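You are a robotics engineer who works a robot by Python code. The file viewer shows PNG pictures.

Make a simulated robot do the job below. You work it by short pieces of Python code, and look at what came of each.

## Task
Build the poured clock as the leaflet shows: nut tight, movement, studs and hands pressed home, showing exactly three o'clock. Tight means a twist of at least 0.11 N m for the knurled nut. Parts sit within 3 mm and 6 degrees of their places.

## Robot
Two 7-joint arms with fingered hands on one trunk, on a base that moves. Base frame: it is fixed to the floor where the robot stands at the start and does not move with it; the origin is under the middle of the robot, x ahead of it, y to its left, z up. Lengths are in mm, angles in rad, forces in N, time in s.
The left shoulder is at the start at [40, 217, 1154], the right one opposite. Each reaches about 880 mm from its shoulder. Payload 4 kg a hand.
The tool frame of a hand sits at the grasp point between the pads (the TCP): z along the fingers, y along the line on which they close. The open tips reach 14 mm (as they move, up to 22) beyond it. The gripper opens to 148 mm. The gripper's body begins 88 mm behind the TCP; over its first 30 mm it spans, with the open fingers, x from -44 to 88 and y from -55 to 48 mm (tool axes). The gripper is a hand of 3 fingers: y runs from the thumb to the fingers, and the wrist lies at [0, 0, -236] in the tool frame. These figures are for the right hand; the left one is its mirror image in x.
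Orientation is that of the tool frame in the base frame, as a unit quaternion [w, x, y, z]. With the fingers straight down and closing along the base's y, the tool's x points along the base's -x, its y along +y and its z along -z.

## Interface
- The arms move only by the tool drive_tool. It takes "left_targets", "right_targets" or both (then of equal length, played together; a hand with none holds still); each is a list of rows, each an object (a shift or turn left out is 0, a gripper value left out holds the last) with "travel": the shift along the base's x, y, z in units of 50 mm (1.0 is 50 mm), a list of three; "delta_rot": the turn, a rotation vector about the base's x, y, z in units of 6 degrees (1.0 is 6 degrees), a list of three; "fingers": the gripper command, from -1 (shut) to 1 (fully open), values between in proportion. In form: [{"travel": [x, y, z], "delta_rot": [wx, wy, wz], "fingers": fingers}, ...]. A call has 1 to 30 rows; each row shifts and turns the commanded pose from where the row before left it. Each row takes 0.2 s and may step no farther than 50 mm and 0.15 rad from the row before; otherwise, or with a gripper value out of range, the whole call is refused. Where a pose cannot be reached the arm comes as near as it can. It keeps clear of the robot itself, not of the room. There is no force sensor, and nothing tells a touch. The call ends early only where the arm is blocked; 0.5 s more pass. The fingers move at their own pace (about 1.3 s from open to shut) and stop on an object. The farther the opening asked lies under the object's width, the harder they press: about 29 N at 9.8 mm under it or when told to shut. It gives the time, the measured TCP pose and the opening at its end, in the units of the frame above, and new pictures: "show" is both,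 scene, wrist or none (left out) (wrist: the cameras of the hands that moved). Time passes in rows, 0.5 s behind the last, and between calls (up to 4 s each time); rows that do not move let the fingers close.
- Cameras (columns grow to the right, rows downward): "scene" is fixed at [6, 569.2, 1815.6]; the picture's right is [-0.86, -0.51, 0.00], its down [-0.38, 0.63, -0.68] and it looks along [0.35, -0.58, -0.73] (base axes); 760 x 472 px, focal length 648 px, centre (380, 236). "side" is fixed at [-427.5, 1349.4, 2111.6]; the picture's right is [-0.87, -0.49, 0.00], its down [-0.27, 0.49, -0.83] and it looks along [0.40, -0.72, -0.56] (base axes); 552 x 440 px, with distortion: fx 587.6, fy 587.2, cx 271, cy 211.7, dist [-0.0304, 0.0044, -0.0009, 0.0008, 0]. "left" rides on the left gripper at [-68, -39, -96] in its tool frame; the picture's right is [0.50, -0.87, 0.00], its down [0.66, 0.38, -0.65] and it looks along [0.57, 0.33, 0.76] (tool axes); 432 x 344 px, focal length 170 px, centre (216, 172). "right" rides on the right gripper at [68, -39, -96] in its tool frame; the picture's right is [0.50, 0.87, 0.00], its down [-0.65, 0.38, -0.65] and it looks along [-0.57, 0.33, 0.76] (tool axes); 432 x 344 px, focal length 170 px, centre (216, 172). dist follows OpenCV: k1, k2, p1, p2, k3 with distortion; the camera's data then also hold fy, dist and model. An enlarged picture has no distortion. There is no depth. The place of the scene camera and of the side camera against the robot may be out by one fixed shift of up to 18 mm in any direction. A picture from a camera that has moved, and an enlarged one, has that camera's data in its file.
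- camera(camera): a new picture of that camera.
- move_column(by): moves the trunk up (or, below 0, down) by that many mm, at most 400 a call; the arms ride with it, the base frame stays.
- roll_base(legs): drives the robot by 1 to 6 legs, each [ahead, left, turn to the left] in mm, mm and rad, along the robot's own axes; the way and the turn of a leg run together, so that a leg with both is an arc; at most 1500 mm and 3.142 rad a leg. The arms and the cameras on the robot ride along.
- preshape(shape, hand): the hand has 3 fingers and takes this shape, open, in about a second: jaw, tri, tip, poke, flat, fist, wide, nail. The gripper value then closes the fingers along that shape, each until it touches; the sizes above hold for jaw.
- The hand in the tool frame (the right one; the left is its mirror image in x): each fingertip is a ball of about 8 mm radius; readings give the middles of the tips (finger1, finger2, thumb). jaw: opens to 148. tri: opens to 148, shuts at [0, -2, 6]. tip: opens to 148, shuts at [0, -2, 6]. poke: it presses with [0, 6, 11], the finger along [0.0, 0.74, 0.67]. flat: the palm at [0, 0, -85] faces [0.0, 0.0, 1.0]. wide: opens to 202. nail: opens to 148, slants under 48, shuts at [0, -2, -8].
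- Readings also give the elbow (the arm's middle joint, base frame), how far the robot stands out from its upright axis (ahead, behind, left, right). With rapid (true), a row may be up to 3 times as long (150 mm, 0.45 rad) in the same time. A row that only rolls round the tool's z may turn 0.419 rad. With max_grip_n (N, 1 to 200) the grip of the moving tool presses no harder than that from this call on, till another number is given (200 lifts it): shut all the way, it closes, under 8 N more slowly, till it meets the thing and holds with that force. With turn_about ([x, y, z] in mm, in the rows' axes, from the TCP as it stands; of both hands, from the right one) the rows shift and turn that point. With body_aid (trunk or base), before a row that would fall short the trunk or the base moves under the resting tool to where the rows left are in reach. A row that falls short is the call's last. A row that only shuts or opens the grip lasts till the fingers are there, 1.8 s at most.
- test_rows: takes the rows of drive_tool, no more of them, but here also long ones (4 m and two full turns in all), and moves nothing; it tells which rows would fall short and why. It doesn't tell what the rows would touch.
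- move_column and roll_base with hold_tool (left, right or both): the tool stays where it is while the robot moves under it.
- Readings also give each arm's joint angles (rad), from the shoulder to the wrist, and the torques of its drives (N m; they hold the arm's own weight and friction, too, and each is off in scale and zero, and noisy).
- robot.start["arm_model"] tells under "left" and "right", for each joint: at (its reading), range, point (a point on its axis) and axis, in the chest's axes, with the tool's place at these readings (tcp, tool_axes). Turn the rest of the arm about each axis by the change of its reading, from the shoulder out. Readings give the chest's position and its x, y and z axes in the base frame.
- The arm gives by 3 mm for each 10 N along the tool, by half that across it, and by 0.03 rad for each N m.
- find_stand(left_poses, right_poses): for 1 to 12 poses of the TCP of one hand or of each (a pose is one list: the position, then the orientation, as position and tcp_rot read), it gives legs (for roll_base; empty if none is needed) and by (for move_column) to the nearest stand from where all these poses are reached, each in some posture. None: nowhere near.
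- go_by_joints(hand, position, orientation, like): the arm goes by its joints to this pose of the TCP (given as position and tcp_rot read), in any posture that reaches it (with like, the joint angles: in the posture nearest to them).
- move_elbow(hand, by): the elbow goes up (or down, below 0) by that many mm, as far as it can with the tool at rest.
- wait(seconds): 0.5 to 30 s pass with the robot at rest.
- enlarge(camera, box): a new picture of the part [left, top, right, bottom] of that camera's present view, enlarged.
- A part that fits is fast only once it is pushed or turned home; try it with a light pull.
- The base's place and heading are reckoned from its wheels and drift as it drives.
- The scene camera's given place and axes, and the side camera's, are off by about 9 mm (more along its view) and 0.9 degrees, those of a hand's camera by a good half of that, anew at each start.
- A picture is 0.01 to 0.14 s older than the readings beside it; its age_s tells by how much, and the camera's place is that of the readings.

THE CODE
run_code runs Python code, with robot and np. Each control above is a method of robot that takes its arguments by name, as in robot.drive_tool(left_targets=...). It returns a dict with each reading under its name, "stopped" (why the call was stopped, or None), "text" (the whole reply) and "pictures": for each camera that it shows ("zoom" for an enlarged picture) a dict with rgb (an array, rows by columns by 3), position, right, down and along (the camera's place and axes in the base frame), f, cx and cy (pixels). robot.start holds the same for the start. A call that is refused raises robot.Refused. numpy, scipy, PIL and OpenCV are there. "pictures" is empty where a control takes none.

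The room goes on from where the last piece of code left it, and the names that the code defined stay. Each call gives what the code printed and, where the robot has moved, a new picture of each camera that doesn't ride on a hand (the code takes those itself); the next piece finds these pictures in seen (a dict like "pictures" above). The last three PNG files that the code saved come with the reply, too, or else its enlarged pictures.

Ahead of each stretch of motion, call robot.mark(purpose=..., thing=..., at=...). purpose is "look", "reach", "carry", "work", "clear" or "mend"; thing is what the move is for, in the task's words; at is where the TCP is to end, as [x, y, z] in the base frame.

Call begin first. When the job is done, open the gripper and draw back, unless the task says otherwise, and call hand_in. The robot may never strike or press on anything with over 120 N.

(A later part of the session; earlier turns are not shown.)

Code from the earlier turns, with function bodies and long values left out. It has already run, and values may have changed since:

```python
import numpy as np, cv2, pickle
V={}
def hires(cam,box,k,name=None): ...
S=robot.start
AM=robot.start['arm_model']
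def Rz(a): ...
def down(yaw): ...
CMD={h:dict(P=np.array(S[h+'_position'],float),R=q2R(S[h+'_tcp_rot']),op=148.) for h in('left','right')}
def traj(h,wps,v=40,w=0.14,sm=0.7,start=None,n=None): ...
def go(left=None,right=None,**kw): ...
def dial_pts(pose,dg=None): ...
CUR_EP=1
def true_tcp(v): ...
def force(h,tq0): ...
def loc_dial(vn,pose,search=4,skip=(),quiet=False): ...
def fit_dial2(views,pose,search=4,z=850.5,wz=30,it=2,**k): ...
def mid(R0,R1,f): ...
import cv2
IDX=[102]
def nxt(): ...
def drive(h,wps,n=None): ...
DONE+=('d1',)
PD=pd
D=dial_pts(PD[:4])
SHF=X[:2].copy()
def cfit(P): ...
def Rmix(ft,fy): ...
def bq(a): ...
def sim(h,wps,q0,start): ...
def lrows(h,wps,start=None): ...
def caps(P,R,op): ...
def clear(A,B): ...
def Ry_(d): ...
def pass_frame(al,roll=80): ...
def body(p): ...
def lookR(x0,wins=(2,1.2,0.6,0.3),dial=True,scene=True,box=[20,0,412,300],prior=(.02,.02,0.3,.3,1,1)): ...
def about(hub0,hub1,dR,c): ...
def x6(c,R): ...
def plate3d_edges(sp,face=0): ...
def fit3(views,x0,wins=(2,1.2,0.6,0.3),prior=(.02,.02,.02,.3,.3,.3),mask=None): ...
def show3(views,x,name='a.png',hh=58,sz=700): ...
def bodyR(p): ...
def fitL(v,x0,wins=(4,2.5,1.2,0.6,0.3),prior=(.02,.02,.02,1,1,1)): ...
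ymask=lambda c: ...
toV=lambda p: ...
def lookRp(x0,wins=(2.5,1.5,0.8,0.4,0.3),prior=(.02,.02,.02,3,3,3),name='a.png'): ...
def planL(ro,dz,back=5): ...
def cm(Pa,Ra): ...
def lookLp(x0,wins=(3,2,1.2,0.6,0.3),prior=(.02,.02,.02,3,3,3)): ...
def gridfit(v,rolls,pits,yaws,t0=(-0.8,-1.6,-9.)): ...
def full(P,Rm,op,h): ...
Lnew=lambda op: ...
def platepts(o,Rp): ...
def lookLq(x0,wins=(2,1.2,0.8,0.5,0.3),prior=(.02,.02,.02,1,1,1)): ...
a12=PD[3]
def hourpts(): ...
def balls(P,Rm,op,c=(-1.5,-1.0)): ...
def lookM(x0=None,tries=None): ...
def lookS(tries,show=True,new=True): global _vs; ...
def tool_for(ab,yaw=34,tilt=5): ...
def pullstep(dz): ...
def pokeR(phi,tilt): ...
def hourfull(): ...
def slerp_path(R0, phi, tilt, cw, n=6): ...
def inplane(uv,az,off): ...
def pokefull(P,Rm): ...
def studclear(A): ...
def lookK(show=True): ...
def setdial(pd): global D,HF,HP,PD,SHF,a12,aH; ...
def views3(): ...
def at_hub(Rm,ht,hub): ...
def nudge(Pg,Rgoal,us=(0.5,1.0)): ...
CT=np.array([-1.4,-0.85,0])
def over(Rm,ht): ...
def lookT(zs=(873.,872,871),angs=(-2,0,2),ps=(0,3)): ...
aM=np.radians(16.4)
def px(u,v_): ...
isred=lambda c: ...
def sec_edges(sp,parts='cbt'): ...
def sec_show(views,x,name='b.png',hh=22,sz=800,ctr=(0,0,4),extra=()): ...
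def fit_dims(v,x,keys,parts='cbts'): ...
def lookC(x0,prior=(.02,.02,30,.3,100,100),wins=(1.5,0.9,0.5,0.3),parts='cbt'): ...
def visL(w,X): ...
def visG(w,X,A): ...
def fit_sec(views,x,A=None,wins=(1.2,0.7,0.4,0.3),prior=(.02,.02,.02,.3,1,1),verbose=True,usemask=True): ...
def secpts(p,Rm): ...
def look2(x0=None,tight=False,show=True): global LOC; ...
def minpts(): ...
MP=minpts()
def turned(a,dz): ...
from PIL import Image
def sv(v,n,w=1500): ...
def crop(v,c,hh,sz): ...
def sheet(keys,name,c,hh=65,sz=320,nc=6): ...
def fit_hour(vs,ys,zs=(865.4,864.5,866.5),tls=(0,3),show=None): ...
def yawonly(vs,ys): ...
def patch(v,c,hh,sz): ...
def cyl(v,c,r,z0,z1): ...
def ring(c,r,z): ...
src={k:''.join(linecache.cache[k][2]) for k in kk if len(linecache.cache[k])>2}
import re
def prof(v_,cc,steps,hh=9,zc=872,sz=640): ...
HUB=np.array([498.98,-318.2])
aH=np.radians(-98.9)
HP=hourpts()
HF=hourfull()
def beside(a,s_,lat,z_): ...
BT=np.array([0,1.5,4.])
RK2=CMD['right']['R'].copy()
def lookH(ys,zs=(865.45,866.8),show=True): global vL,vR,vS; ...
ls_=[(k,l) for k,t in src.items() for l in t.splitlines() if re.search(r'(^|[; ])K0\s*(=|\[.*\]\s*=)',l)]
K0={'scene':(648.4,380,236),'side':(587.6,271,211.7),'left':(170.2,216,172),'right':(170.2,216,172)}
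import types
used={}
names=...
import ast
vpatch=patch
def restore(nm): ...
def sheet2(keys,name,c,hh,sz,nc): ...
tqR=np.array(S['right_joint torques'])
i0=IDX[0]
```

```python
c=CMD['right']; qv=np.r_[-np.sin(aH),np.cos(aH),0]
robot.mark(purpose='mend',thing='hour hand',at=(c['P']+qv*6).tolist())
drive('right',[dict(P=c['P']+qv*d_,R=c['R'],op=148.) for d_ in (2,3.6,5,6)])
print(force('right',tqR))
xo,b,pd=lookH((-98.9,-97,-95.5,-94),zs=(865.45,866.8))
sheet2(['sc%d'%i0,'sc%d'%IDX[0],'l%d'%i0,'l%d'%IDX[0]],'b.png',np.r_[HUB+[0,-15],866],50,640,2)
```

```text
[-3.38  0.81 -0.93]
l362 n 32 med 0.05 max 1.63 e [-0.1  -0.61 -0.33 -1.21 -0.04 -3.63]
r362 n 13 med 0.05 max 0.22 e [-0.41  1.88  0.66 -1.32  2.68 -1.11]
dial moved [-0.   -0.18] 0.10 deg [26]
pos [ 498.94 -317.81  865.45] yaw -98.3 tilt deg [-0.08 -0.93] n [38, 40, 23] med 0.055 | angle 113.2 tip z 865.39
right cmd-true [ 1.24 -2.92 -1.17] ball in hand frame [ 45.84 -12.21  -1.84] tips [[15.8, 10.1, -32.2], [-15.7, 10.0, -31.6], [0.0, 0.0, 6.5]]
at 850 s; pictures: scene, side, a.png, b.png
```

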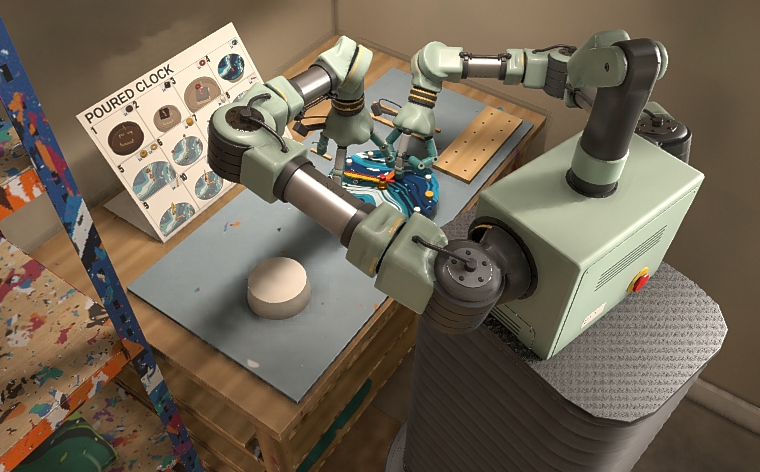

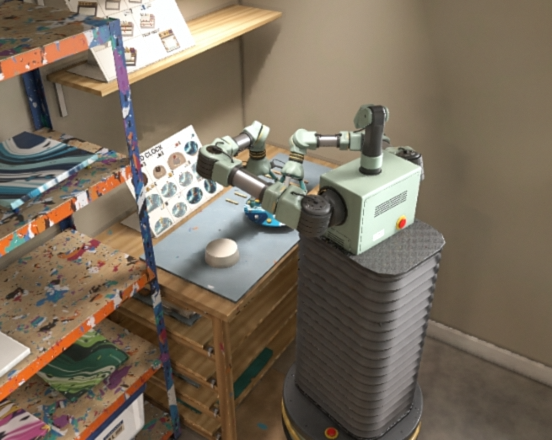

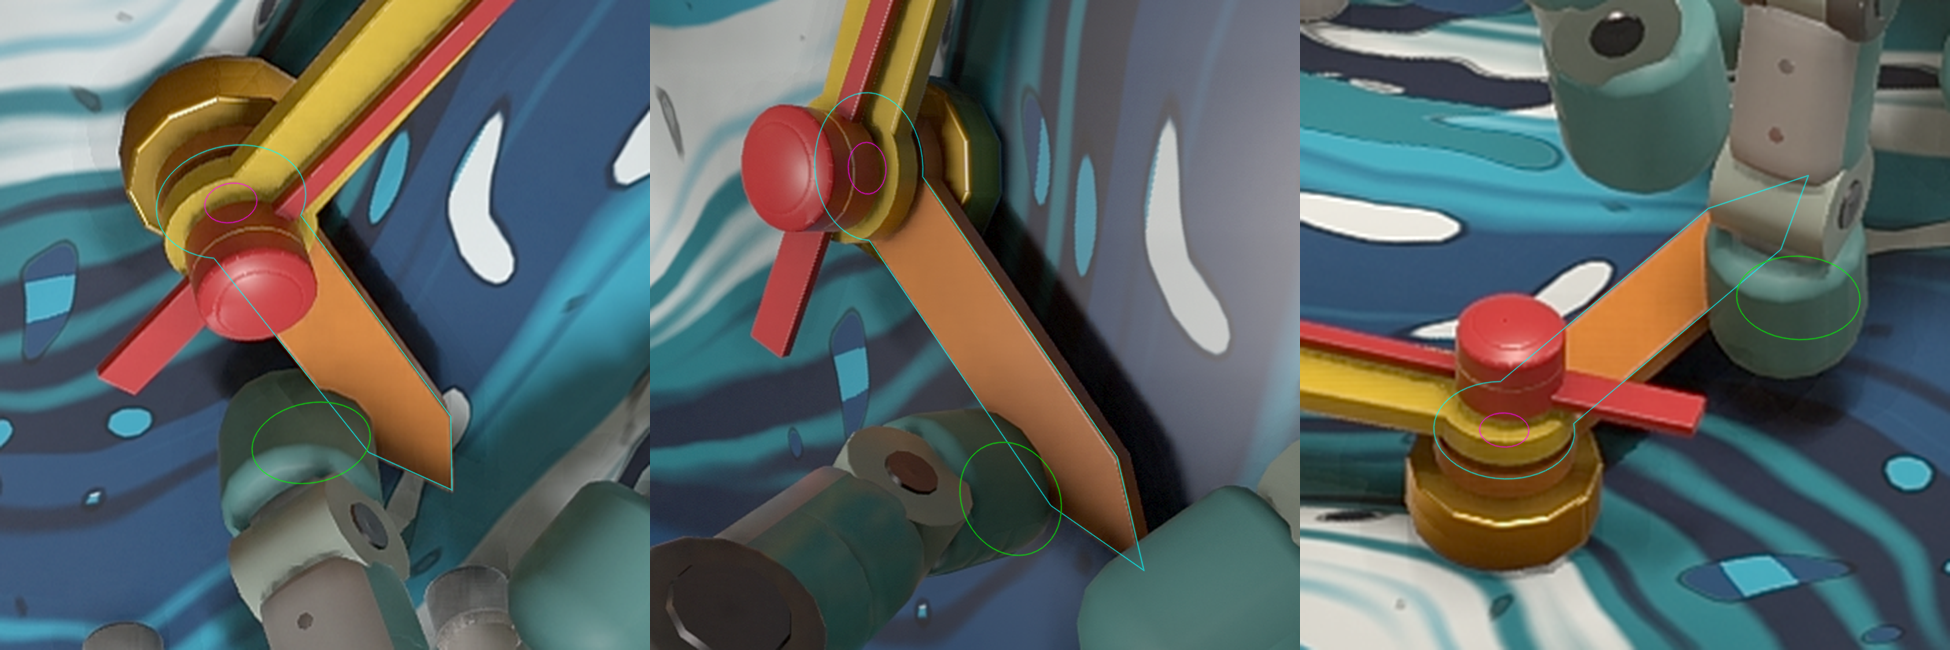

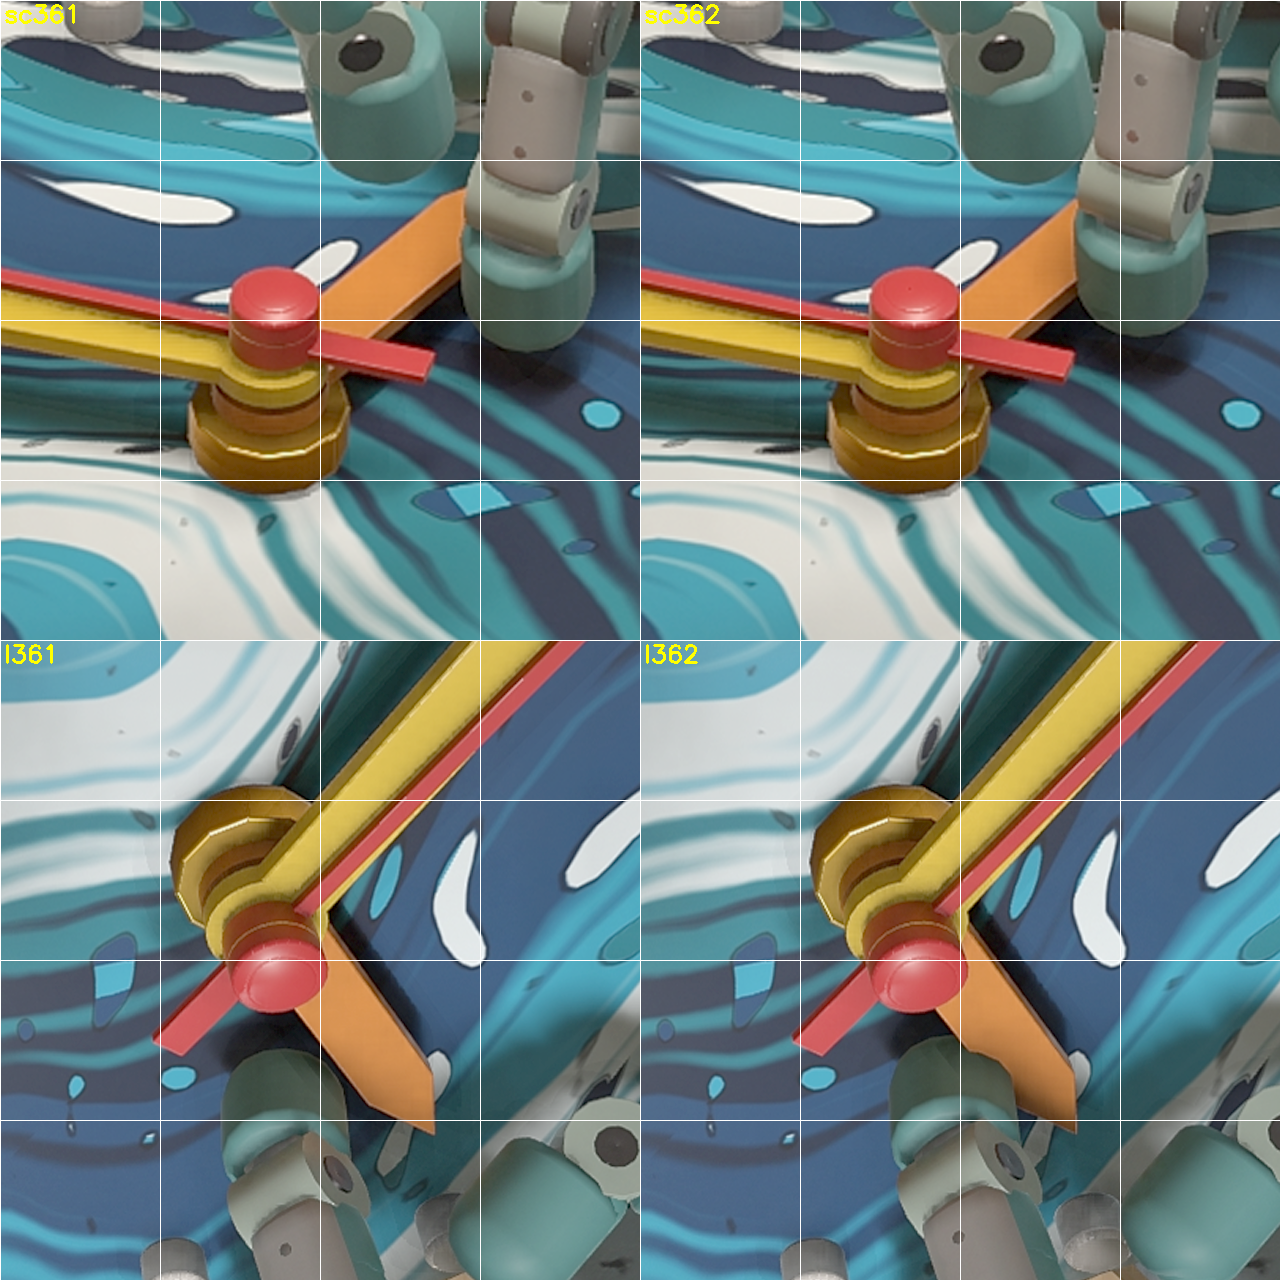

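```python
c=CMD['right']
drive('right',[dict(P=c['P']+qv*d_,R=c['R'],op=148.) for d_ in (0.9,1.8,2.5)])
print(force('right',tqR))
xo,b,pd=lookH((-98.9,-97,-95.5,-94),zs=(865.45,866.8))
sheet2(['sc%d'%i0,'sc%d'%IDX[0],'l%d'%i0,'l%d'%IDX[0]],'b.png',np.r_[HUB+[0,-15],866],50,640,2)
```

```text
[-5.25  0.65 -0.39]
l363 n 32 med 0.04 max 1.63 e [  0.08  -1.01  -0.24  -0.98  -0.63 -11.92]
r363 n 12 med 0.06 max 0.20 e [ -1.95   0.71   0.56  -1.11   2.46 -10.52]
dial moved [ 0.94 -0.38] 0.59 deg [26]
pos [ 500.04 -318.04  867.23] yaw -99.1 tilt deg [ 1.69 -1.11] n [21, 41, 15] med 0.033 | angle 114.1 tip z 865.18
right cmd-true [ 2.94 -2.96 -1.17] ball in hand frame [ 46.28 -11.86  -2.2 ] tips [[15.8, 10.1, -32.2], [-15.7, 10.0, -31.6], [-0.5, 0.2, 7.5]]
at 851 s; pictures: scene, side, a.png, b.png
```

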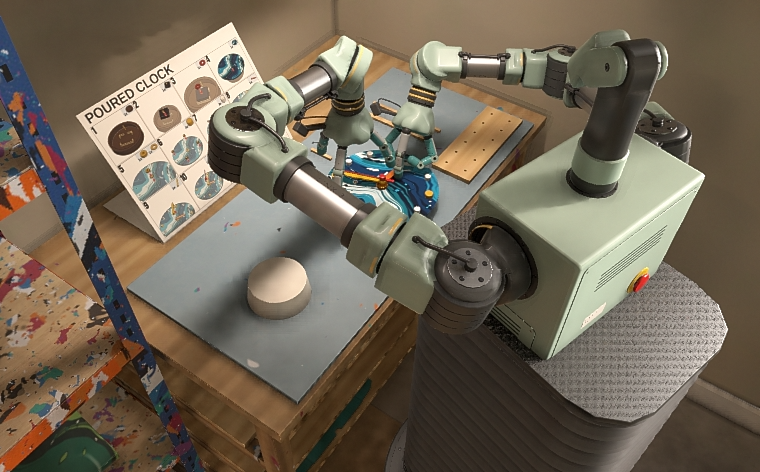

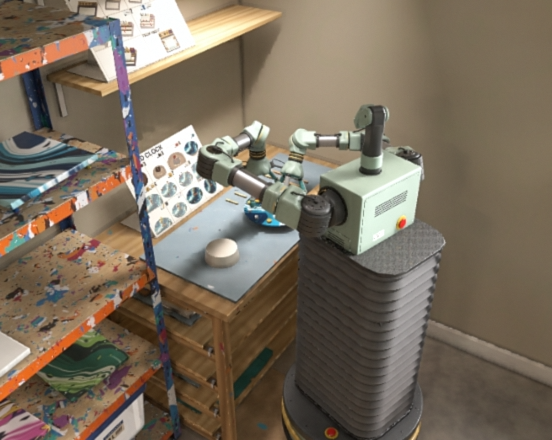

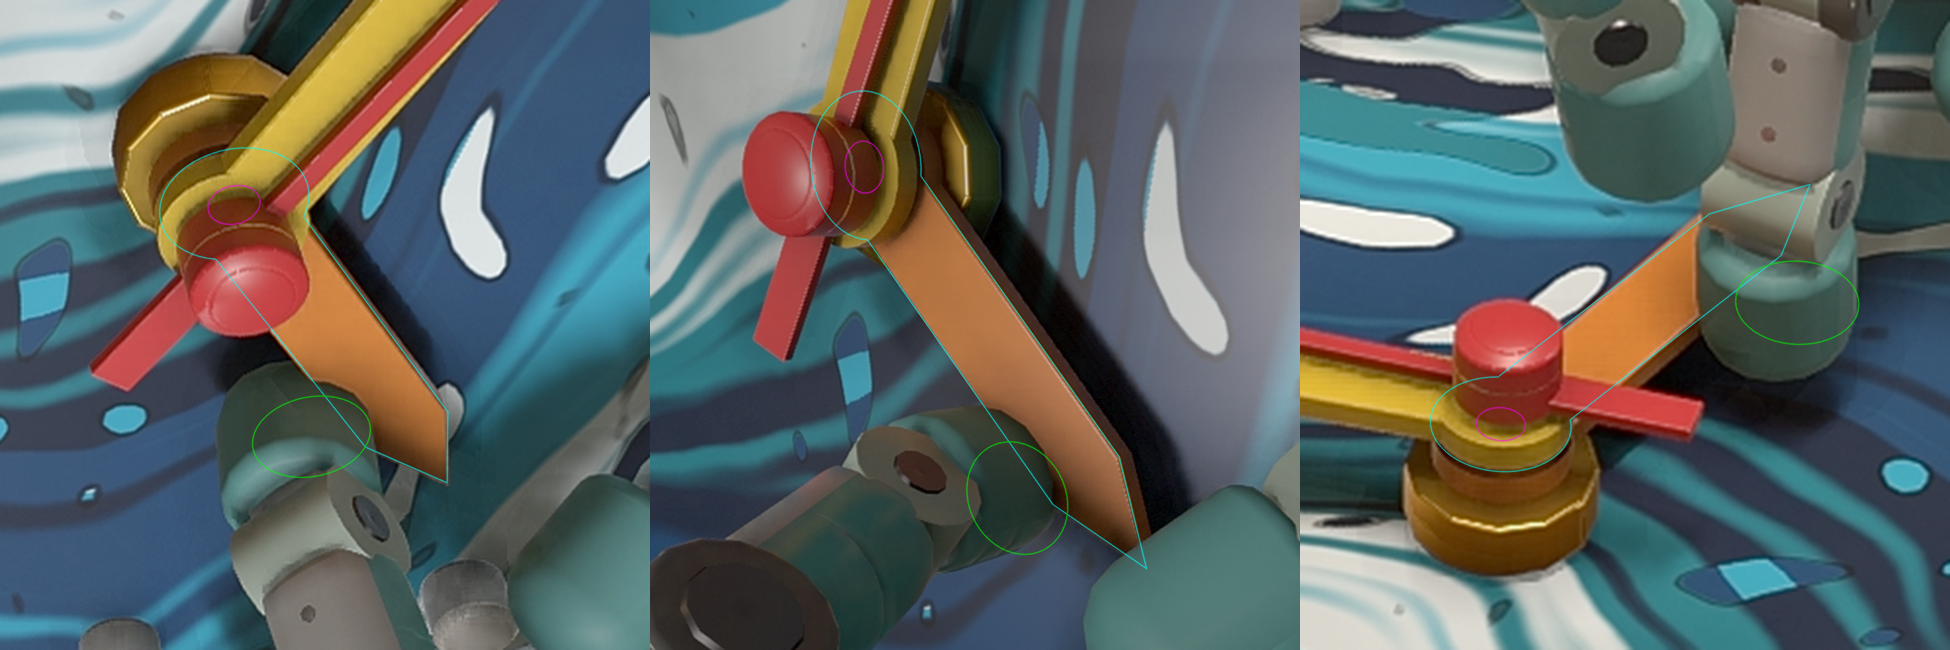

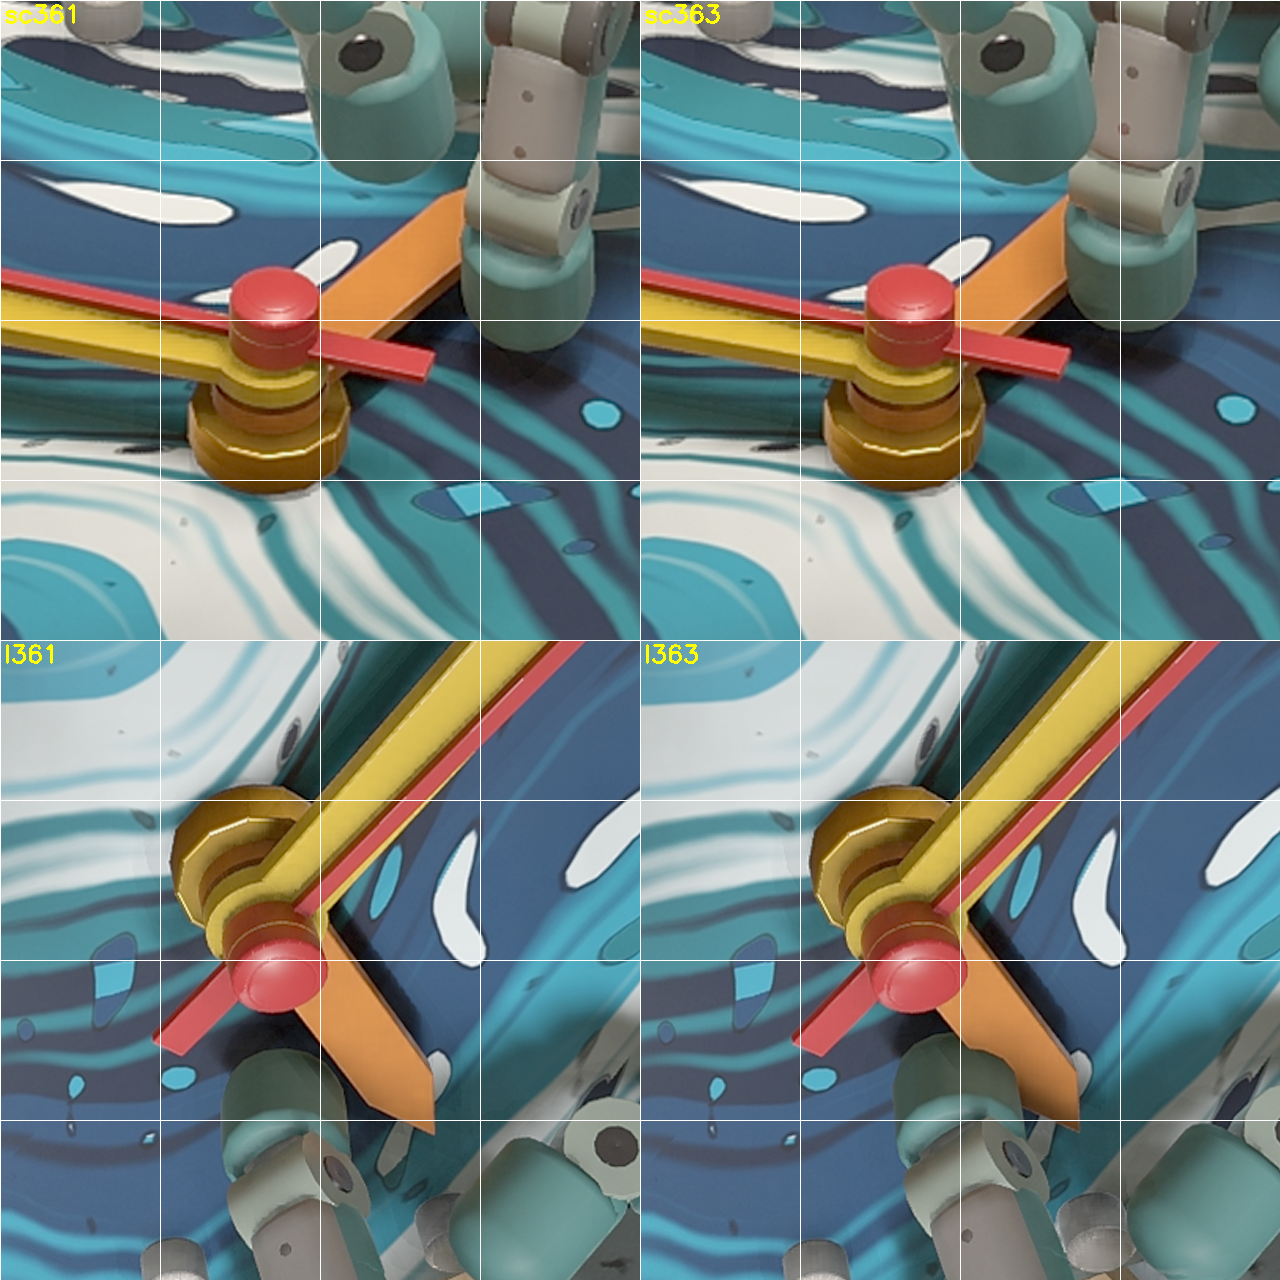

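```python
BIAS=np.array([-0.01,-0.17,0,np.radians(0.095)])   # scene fit minus PD while nothing had moved
aS=np.radians(13.4)
def newdial(pd):
    global PD,D,HUB,SHF,aH,aM,aS,a12,HP,HF,MP
    pn=np.r_[pd[:4]-BIAS,0,0]; pn[2]=850.47; da=pn[3]-PD[3]; Q=Rz(da)[:2,:2]
    HUB=pn[:2]+Q@(HUB-PD[:2]); SHF=pn[:2]+Q@(SHF-PD[:2]); aH+=da; aM+=da; aS+=da; PD=pn; a12=PD[3]; D=dial_pts(PD[:4]); HP=hourpts(); HF=hourfull(); MP=minpts()
    print('dial',PD[:2],'%.2f'%np.degrees(a12),'hub',HUB)
newdial(pd)
for s_,lat in ((43,-21),(44,-20),(40,-22),(46,-20)):
    Kp=beside(aH,s_,lat,858.5); RH_=pokefull(Kp-RK2@BT,RK2); out=[]
    for nm,yw,z_,op in (('sec13',13.4,869.5,26),('sec78',76,869.5,26),('hub49',49.5,856,26),('hub49s',49.5,856,15),('hub73',73,856,15)):
        Rg_=down(yw); out.append((nm,round(clear(full(np.r_[HUB,z_],Rg_,op,'left'),RH_),1)))
    print(s_,lat,'az %.0f d %.0f'%(np.degrees(np.arctan2(*(Kp[:2]-HUB)[::-1]))%360,np.hypot(*(Kp[:2]-HUB))),out,'studs %.1f hour %.1f'%(studclear(RH_),clear(RH_,HF)))
for yw in (13.4,49.5):
    w=[dict(P=np.r_[HUB,905],R=down(yw),op=30,v=30),dict(P=np.r_[HUB,869],R=down(yw),op=26,v=10)]
    t,out,worst,zmin=sim('left',w,S['left_joint angles'],CMD['left']); print(yw,len(t),worst,out[-1][0].round(2))
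```

```text
dial [ 500.28 -317.63] 15.44 hub [ 499.93 -318.42]
43 -21 az 236 d 48 [('sec13', np.float64(-0.3)), ('sec78', np.float64(-13.1)), ('hub49', np.float64(-2.9)), ('hub49s', np.float64(-2.9)), ('hub73', np.float64(-10.9))] studs 4.0 hour 6.3
44 -20 az 237 d 48 [('sec13', np.float64(1.0)), ('sec78', np.float64(-11.7)), ('hub49', np.float64(-1.5)), ('hub49s', np.float64(-1.5)), ('hub73', np.float64(-9.5))] studs 4.6 hour 5.3
40 -22 az 233 d 46 [('sec13', np.float64(-3.1)), ('sec78', np.float64(-15.6)), ('hub49', np.float64(-5.8)), ('hub49s', np.float64(-5.8)), ('hub73', np.float64(-13.7))] studs 3.4 hour 5.8
46 -20 az 238 d 50 [('sec13', np.float64(2.5)), ('sec78', np.float64(-10.5)), ('hub49', np.float64(0.0)), ('hub49s', np.float64(0.0)), ('hub73', np.float64(-8.2))] studs 4.8 hour 5.3
13.4 14 0.49264889245638843 [ 1.66  0.09 -1.86  1.45 -1.9   1.55 -0.11]
49.5 11 0.5003298911644287 [ 1.63  0.1  -1.82  1.45 -1.96  1.6   0.51]
at 851 s; pictures: none, as the robot has not moved
```

```python
res_=[]
for az_ in (236,240,243):
  for d_ in (50,54,58,62):
    for phi in (265,275,285):
      for tl in (38,43,48):
        Rk=pokeR(phi,tl); Kp=np.r_[HUB+d_*np.array([np.cos(np.radians(az_)),np.sin(np.radians(az_))]),858.5]; RH_=pokefull(Kp-Rk@BT,Rk)
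        cs=[clear(full(np.r_[HUB,z_],down(yw),op,'left'),RH_) for yw,z_,op in ((13.4,869.5,26),(49.5,856,24))]
        res_.append((d_,az_,phi,tl,*np.round(cs,1),round(studclear(RH_),1),round(clear(RH_,HF),1),round((RH_[0][10:,2]-RH_[1][10:]).min()-850.5,1)))
for r_ in res_:
    if min(r_[4:6])>4 and r_[6]>2.5 and r_[7]>2.5: print([float(q) for q in r_])
print(S['right_joint angles'],np.array(AM['right']['range']).round(2).tolist())
```

```text
[50.0, 236.0, 285.0, 48.0, 6.5, 7.9, 3.8, 4.7, 5.9]
[62.0, 236.0, 275.0, 38.0, 7.0, 4.5, 4.8, 12.2, 12.0]
[62.0, 236.0, 275.0, 43.0, 15.6, 13.2, 2.6, 12.3, 9.0]
[50.0, 240.0, 285.0, 48.0, 6.9, 11.1, 3.6, 3.1, 5.9]
[54.0, 240.0, 275.0, 38.0, 6.6, 4.1, 6.1, 5.1, 12.0]
[58.0, 240.0, 275.0, 38.0, 8.5, 6.1, 5.9, 7.2, 12.0]
[58.0, 240.0, 285.0, 43.0, 7.9, 5.9, 3.3, 7.2, 9.0]
[62.0, 240.0, 265.0, 38.0, 19.0, 16.4, 2.6, 9.8, 12.0]
[62.0, 240.0, 275.0, 38.0, 10.5, 8.2, 5.8, 9.8, 12.0]
[54.0, 243.0, 265.0, 38.0, 14.0, 9.8, 3.1, 2.6, 12.0]
[54.0, 243.0, 275.0, 38.0, 9.0, 6.6, 5.7, 2.6, 12.0]
[58.0, 243.0, 265.0, 38.0, 16.5, 13.2, 3.2, 4.8, 12.0]
[58.0, 243.0, 275.0, 38.0, 11.0, 8.6, 5.2, 4.8, 12.0]
[58.0, 243.0, 285.0, 43.0, 7.9, 8.5, 2.9, 4.8, 9.0]
[62.0, 243.0, 265.0, 38.0, 19.1, 16.6, 3.9, 7.4, 12.0]
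[62.0, 243.0, 275.0, 38.0, 13.2, 10.9, 5.0, 7.4, 12.0]
[1.297, 0.604, -1.4, 1.45, 2.421, -1.574, 2.332] [[-1.15, 2.97], [-0.4, 2.57], [-2.57, 2.57], [0.03, 2.51], [-2.86, 2.86], [-2.86, 2.86], [-3.0, 3.0]]
at 851 s; pictures: none, as the robot has not moved
```

```python
Kp=np.r_[HUB+54*np.array([np.cos(np.radians(242)),np.sin(np.radians(242))]),858.5]; dK3=np.array([0.4,-3.2,-1.25]); PKh=Kp-RK2@BT+dK3
c=CMD['right']; print(PKh-c['P'])
tR=[dict(P=p_,R=RK2,op=148.) for p_ in (c['P']-qv*4,np.r_[(c['P']-qv*8.5)[:2]+[0,-2.5],c['P'][2]],np.r_[PKh[:2],c['P'][2]-1.5],PKh+[0,0,1.2],PKh-[0,0,0.8],PKh+[0,-0.5,-2.8],PKh+[0,-1.0,-4.8],PKh+[0,-1.5,-6.5],PKh+[0,-1.7,-7.2])]
RS13=Rz(aS)@down(0); dL0=np.array([0.1,-0.7,0.]); PS=np.r_[HUB+[-0.25,-0.35],873]-RS13@(CT+[0,0,-2.0])+dL0
c=CMD['left']
wL=[dict(P=c['P']+(PS-c['P'])*[0.3,0.3,0]+[0,0,-14],R=mid(c['R'],RS13,0.42),op=78,v=16),dict(P=np.r_[PS[:2]+[2,16],912],R=mid(c['R'],RS13,0.9),op=34,v=22),dict(P=PS+[0,0,22],R=RS13,op=26,v=14),dict(P=PS+[0,0,13],R=RS13,op=26,v=8)]
tL=traj('left',wL); RH_=pokefull(Kp-RK2@BT,RK2)
print(len(tL),[round(clear(full(p['P'],p['R'],p['op']+12,'left'),RH_)) for p in tL]); print([int(p['op']) for p in tL])
print([round(clear(pokefull(p['P']-dK3,p['R']),HF),1) for p in tR])
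robot.mark(purpose='mend',thing='second hand',at=tL[-1]['P'].tolist())
go(left=tL,right=tR)
print('right F',force('right',tqR),S['right_fingertips'],S['left_opening'])
def dialnow():
    s_=hires('scene',[320,130,450,250],6,'sv%d'%nxt()); pd=PD.copy()
    for _ in range(2): pd,res,n=fit_dial2([s_],pd,z=850.47,skip=DONE)
    print('scene: moved',pd[:2]-BIAS[:2]-PD[:2],'%.2f deg'%np.degrees(pd[3]-BIAS[3]-PD[3]),n); return pd,n[0],s_
pd,n_,s_=dialnow(); sv(s_,'c.png')
```

```text
[-9.03 -4.57 -4.95]
12 [79, 83, 79, 60, 40, 19, 2, -4, -3, 2, 3, 4]
[141, 125, 104, 85, 69, 57, 46, 36, 30, 27, 26, 26]
[np.float64(-0.4), np.float64(3.7), np.float64(3.8), np.float64(3.7), np.float64(3.5), np.float64(3.3), np.float64(3.1), np.float64(3.0), np.float64(3.0)]
right F [-0.86 -0.1   7.46] [[15.8, 10.1, -32.2], [-15.7, 10.0, -31.6], [-0.4, -1.1, 5.9]] 25.8
scene: moved [1.18 3.03] -0.56 deg [12]
at 855 s; pictures: scene, side, c.png
```

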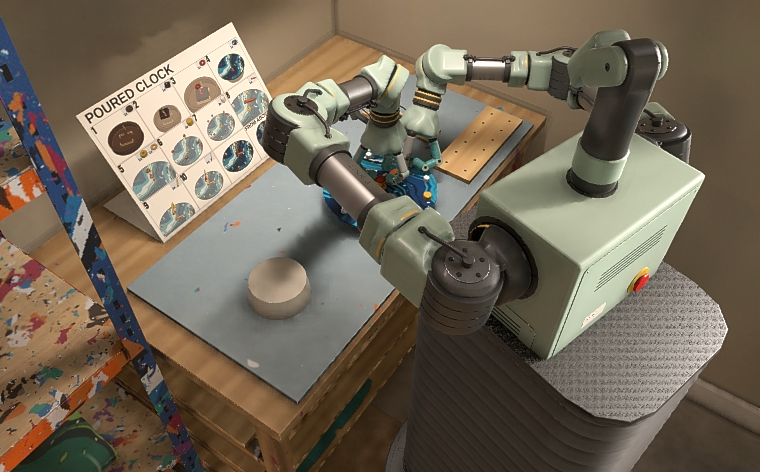

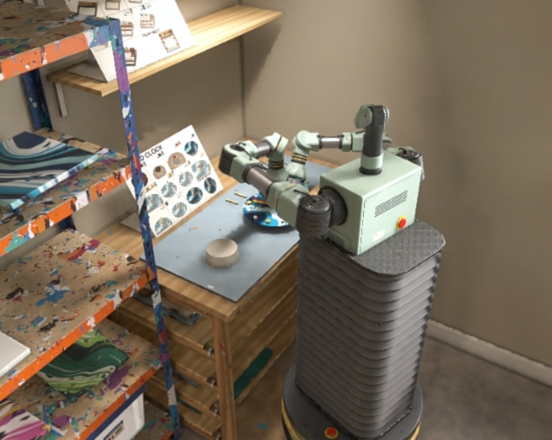

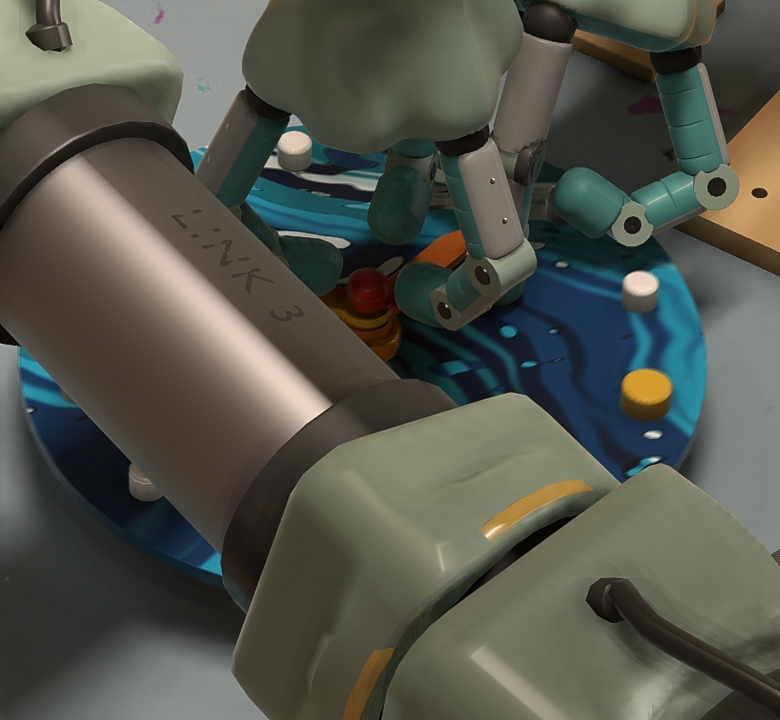

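```python
PDb=PD.copy(); newdial(pd)
def views3b(lb=(20,0,412,270)):
    i=nxt(); v=hires('left',list(lb),5,'l%d'%i); r=hires('right',[0,0,432,300],4,'r%d'%i); s=hires('scene',[335,140,435,215],6,'sc%d'%i)
    loc_dial('l%d'%i,PD,skip=DONE); loc_dial('r%d'%i,PD,skip=DONE); return v,r,s
v,vr,s=views3b(); Pt,Rt=true_tcp(v); PtR,RtR=true_tcp(vr)
print('left cmd-true',CMD['left']['P']-Pt,'right cmd-true',CMD['right']['P']-PtR,'ball z',(PtR+RtR@BT)[2], 'reading',S['right_position'],CMD['right']['P'])
RHp=pokefull(PtR,RtR); print('hands apart',clear(full(Pt,Rt,26,'left'),RHp),'studs',studclear(RHp),'hour',clear(RHp,HF))
sv(v,'a.png',1300); sv(vr,'b.png',1300)
```

```text
dial [ 501.46 -314.61] 14.88 hub [ 501.11 -315.39]
few []
few []
left cmd-true [ 1.49 -1.27  0.69] right cmd-true [ 0.12 -0.05 -5.35] ball z 855.4067784214332 reading [474.0, -371.7, 860.5] [ 475.04 -372.26  854.13]
hands apart 11.964933686692426 studs 2.07990722717215 hour 5.068827606678415
at 884 s; pictures: a.png, b.png
```

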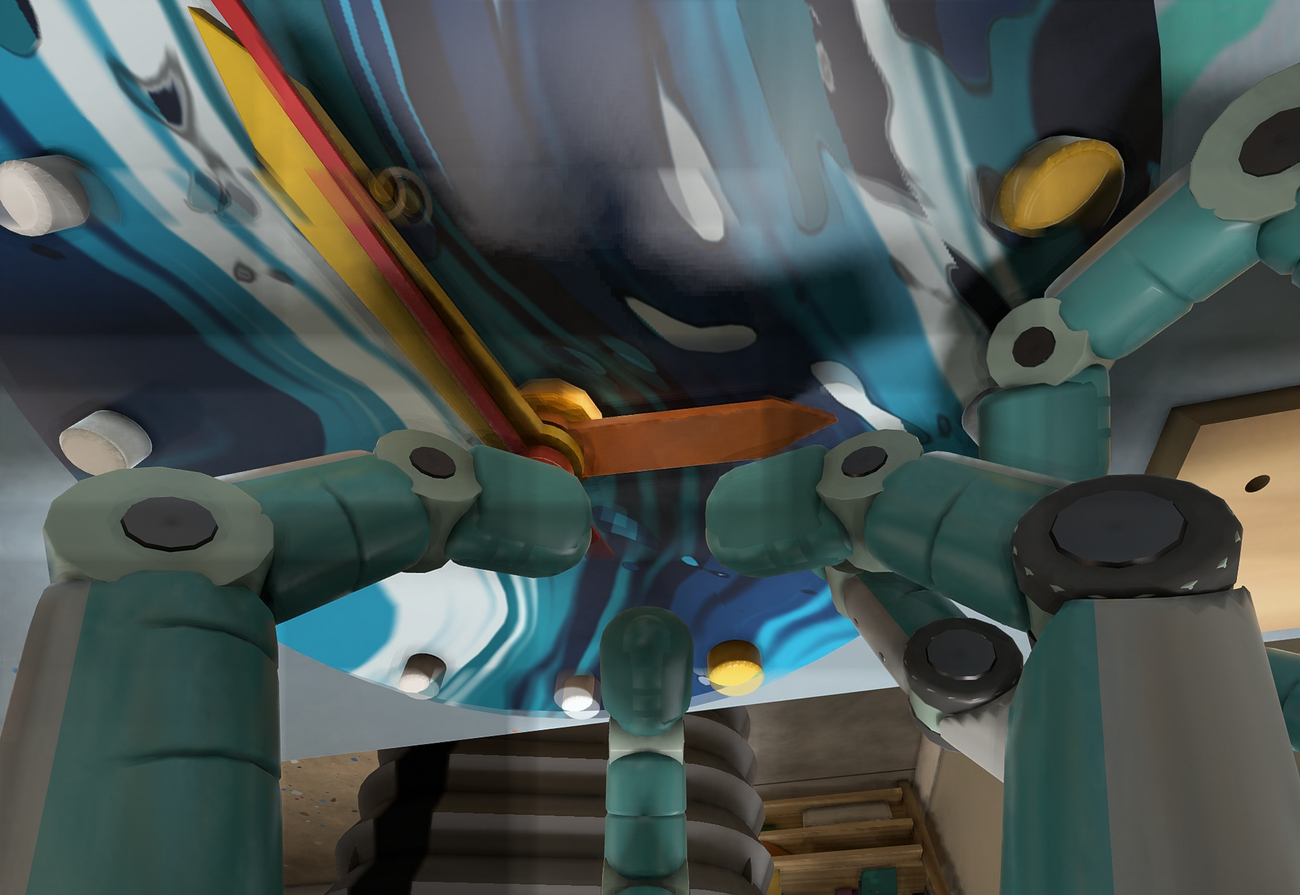

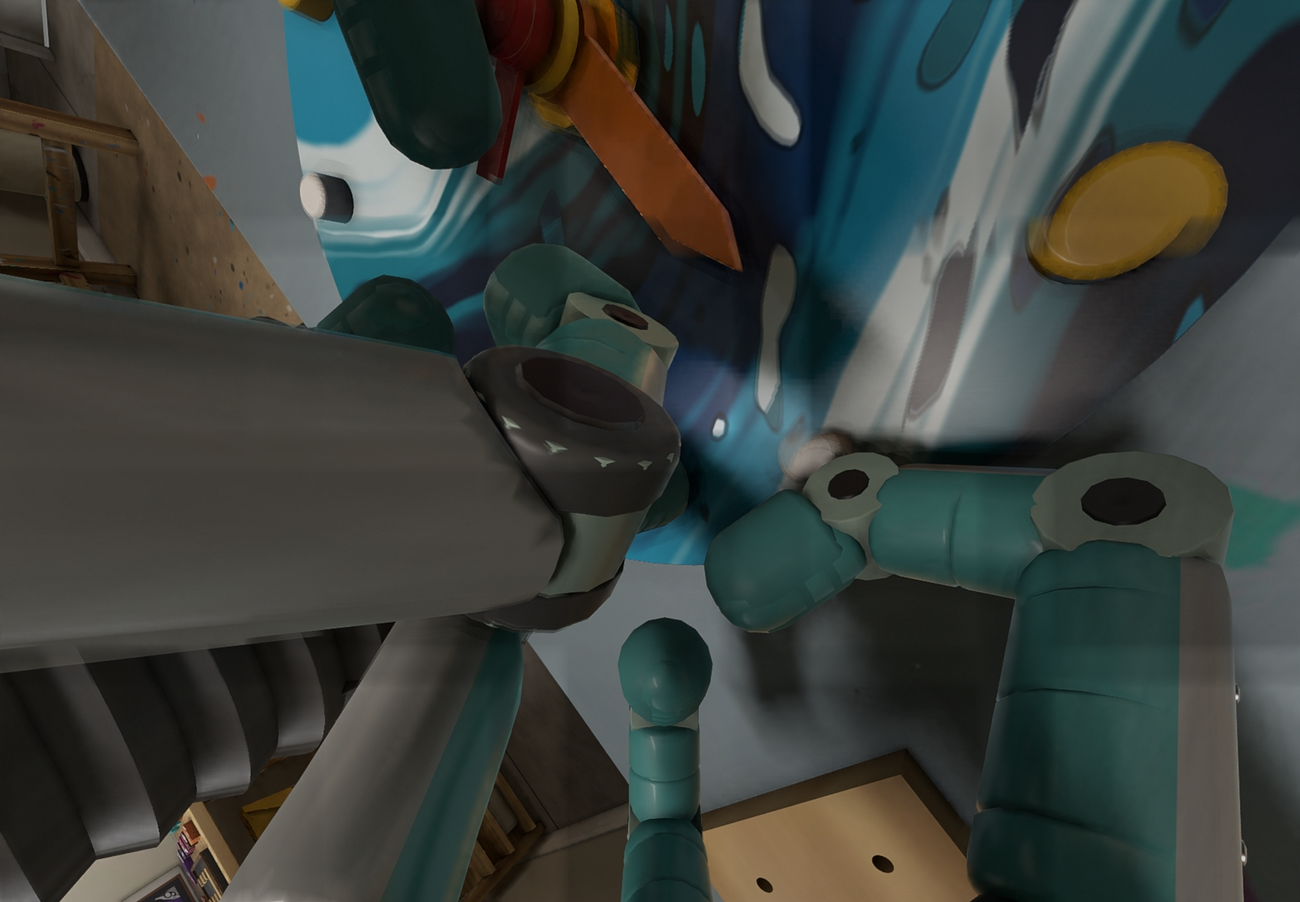

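```python
c=CMD['right']
robot.mark(purpose='clear',thing='dial',at=(c['P']+[0,-3,24]).tolist())
drive('right',[dict(P=c['P']+d_,R=c['R'],op=148.) for d_ in (np.array([0,0.7,4.]),np.array([0,1.2,9.]),np.array([0,0,17.]),np.array([0,-3,24.]))])
p1=robot.camera(camera='left'); print(p1['text'][:120]); p2=robot.camera(camera='left'); print(p2['text'][:120])
p3=robot.enlarge(camera='scene',box=[300,120,470,260])
a_,b_=p1['pictures']['left']['rgb'],p2['pictures']['left']['rgb']
Image.fromarray(cv2.resize(np.hstack([a_,(128+(a_.astype(float)-b_)).clip(0,255).astype(np.uint8)]),None,fx=2,fy=2)).save('a.png'); Image.fromarray(p3['pictures']['zoom']['rgb']).save('b.png')
```

```text
taken
taken
at 885 s; pictures: scene, side, a.png, b.png
```

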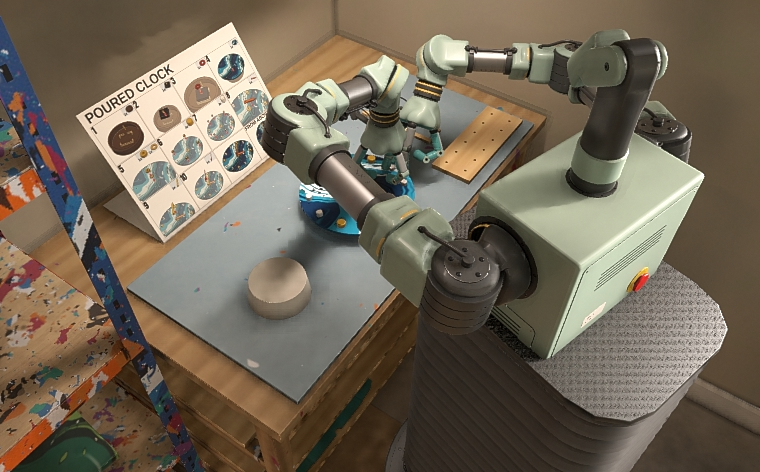

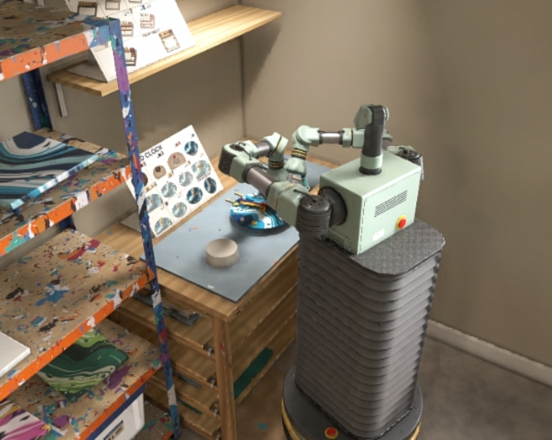

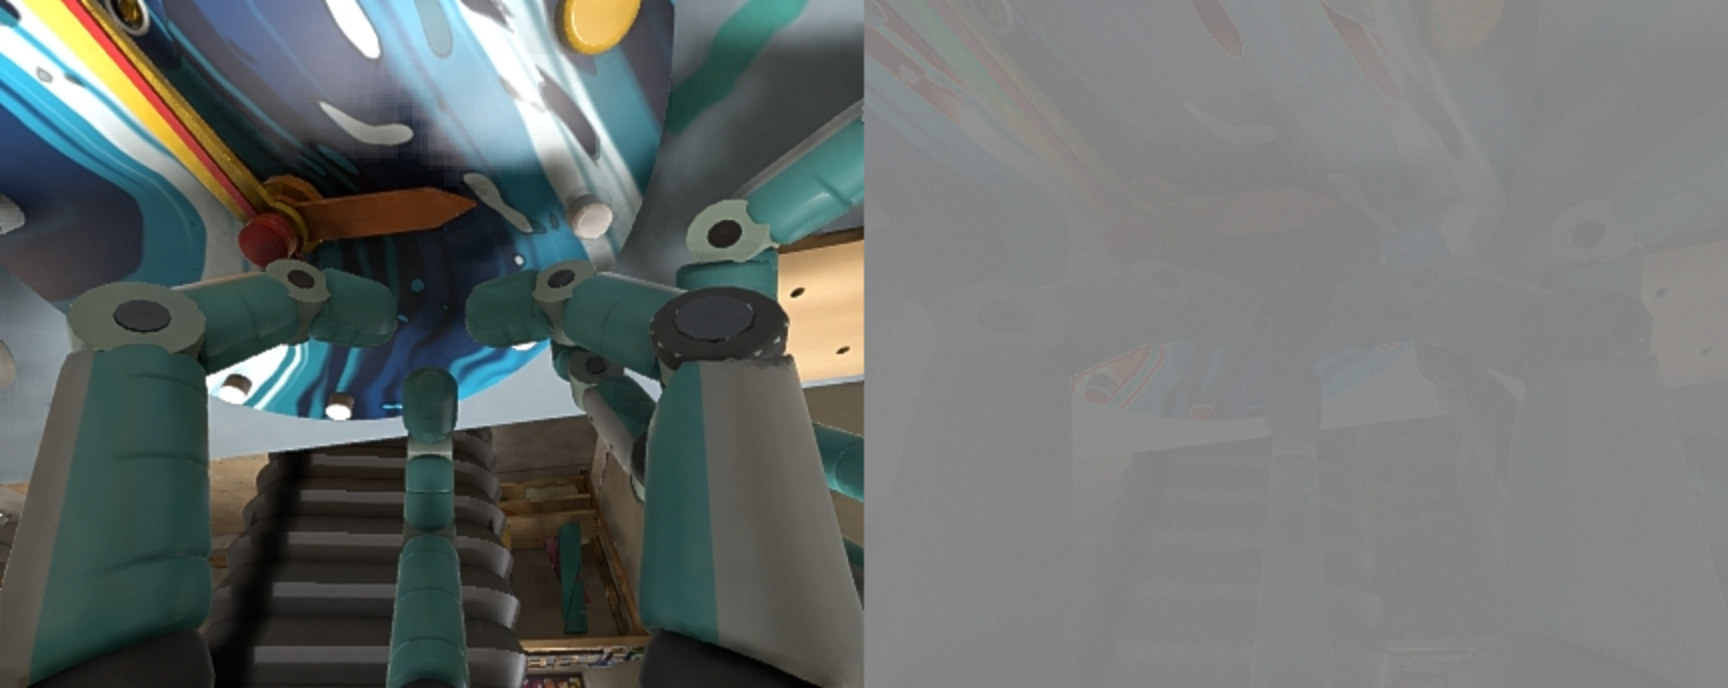

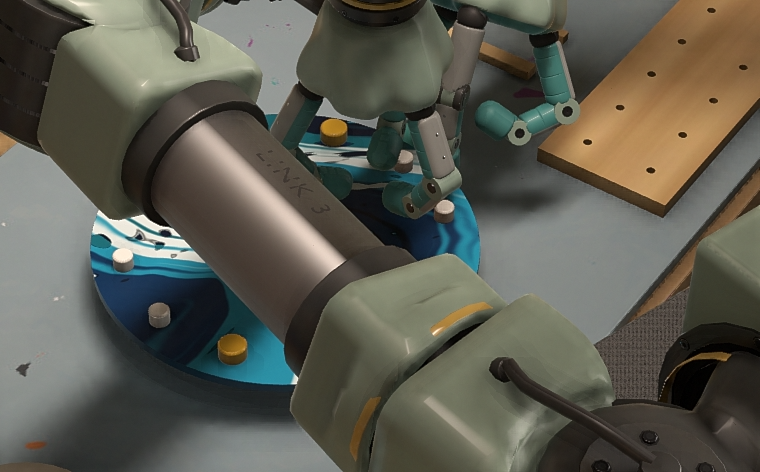

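```python
i=nxt(); v=hires('left',[0,0,432,270],5,'l%d'%i); vr=hires('right',[0,0,432,300],4,'r%d'%i); s=hires('scene',[300,130,450,260],6,'sv%d'%i)
for w_ in (v,vr): w_['ep']=CUR_EP; w_['e']=np.zeros(6)
sv(v,'a.png',1500); sv(vr,'b.png',1300); sv(s,'c.png',900); print(v['rgb'].shape,s['rgb'].shape)
print([l for k,t in src.items() if int(k[4:])<60 for l in t.splitlines() if re.search(r'(^|; )(PT|TR|PTR|TRAY|PD)\w*\s*=',l)][:12])
```

```text
(1350, 2160, 3) (780, 900, 3)
[]
at 885 s; pictures: a.png, b.png, c.png
```

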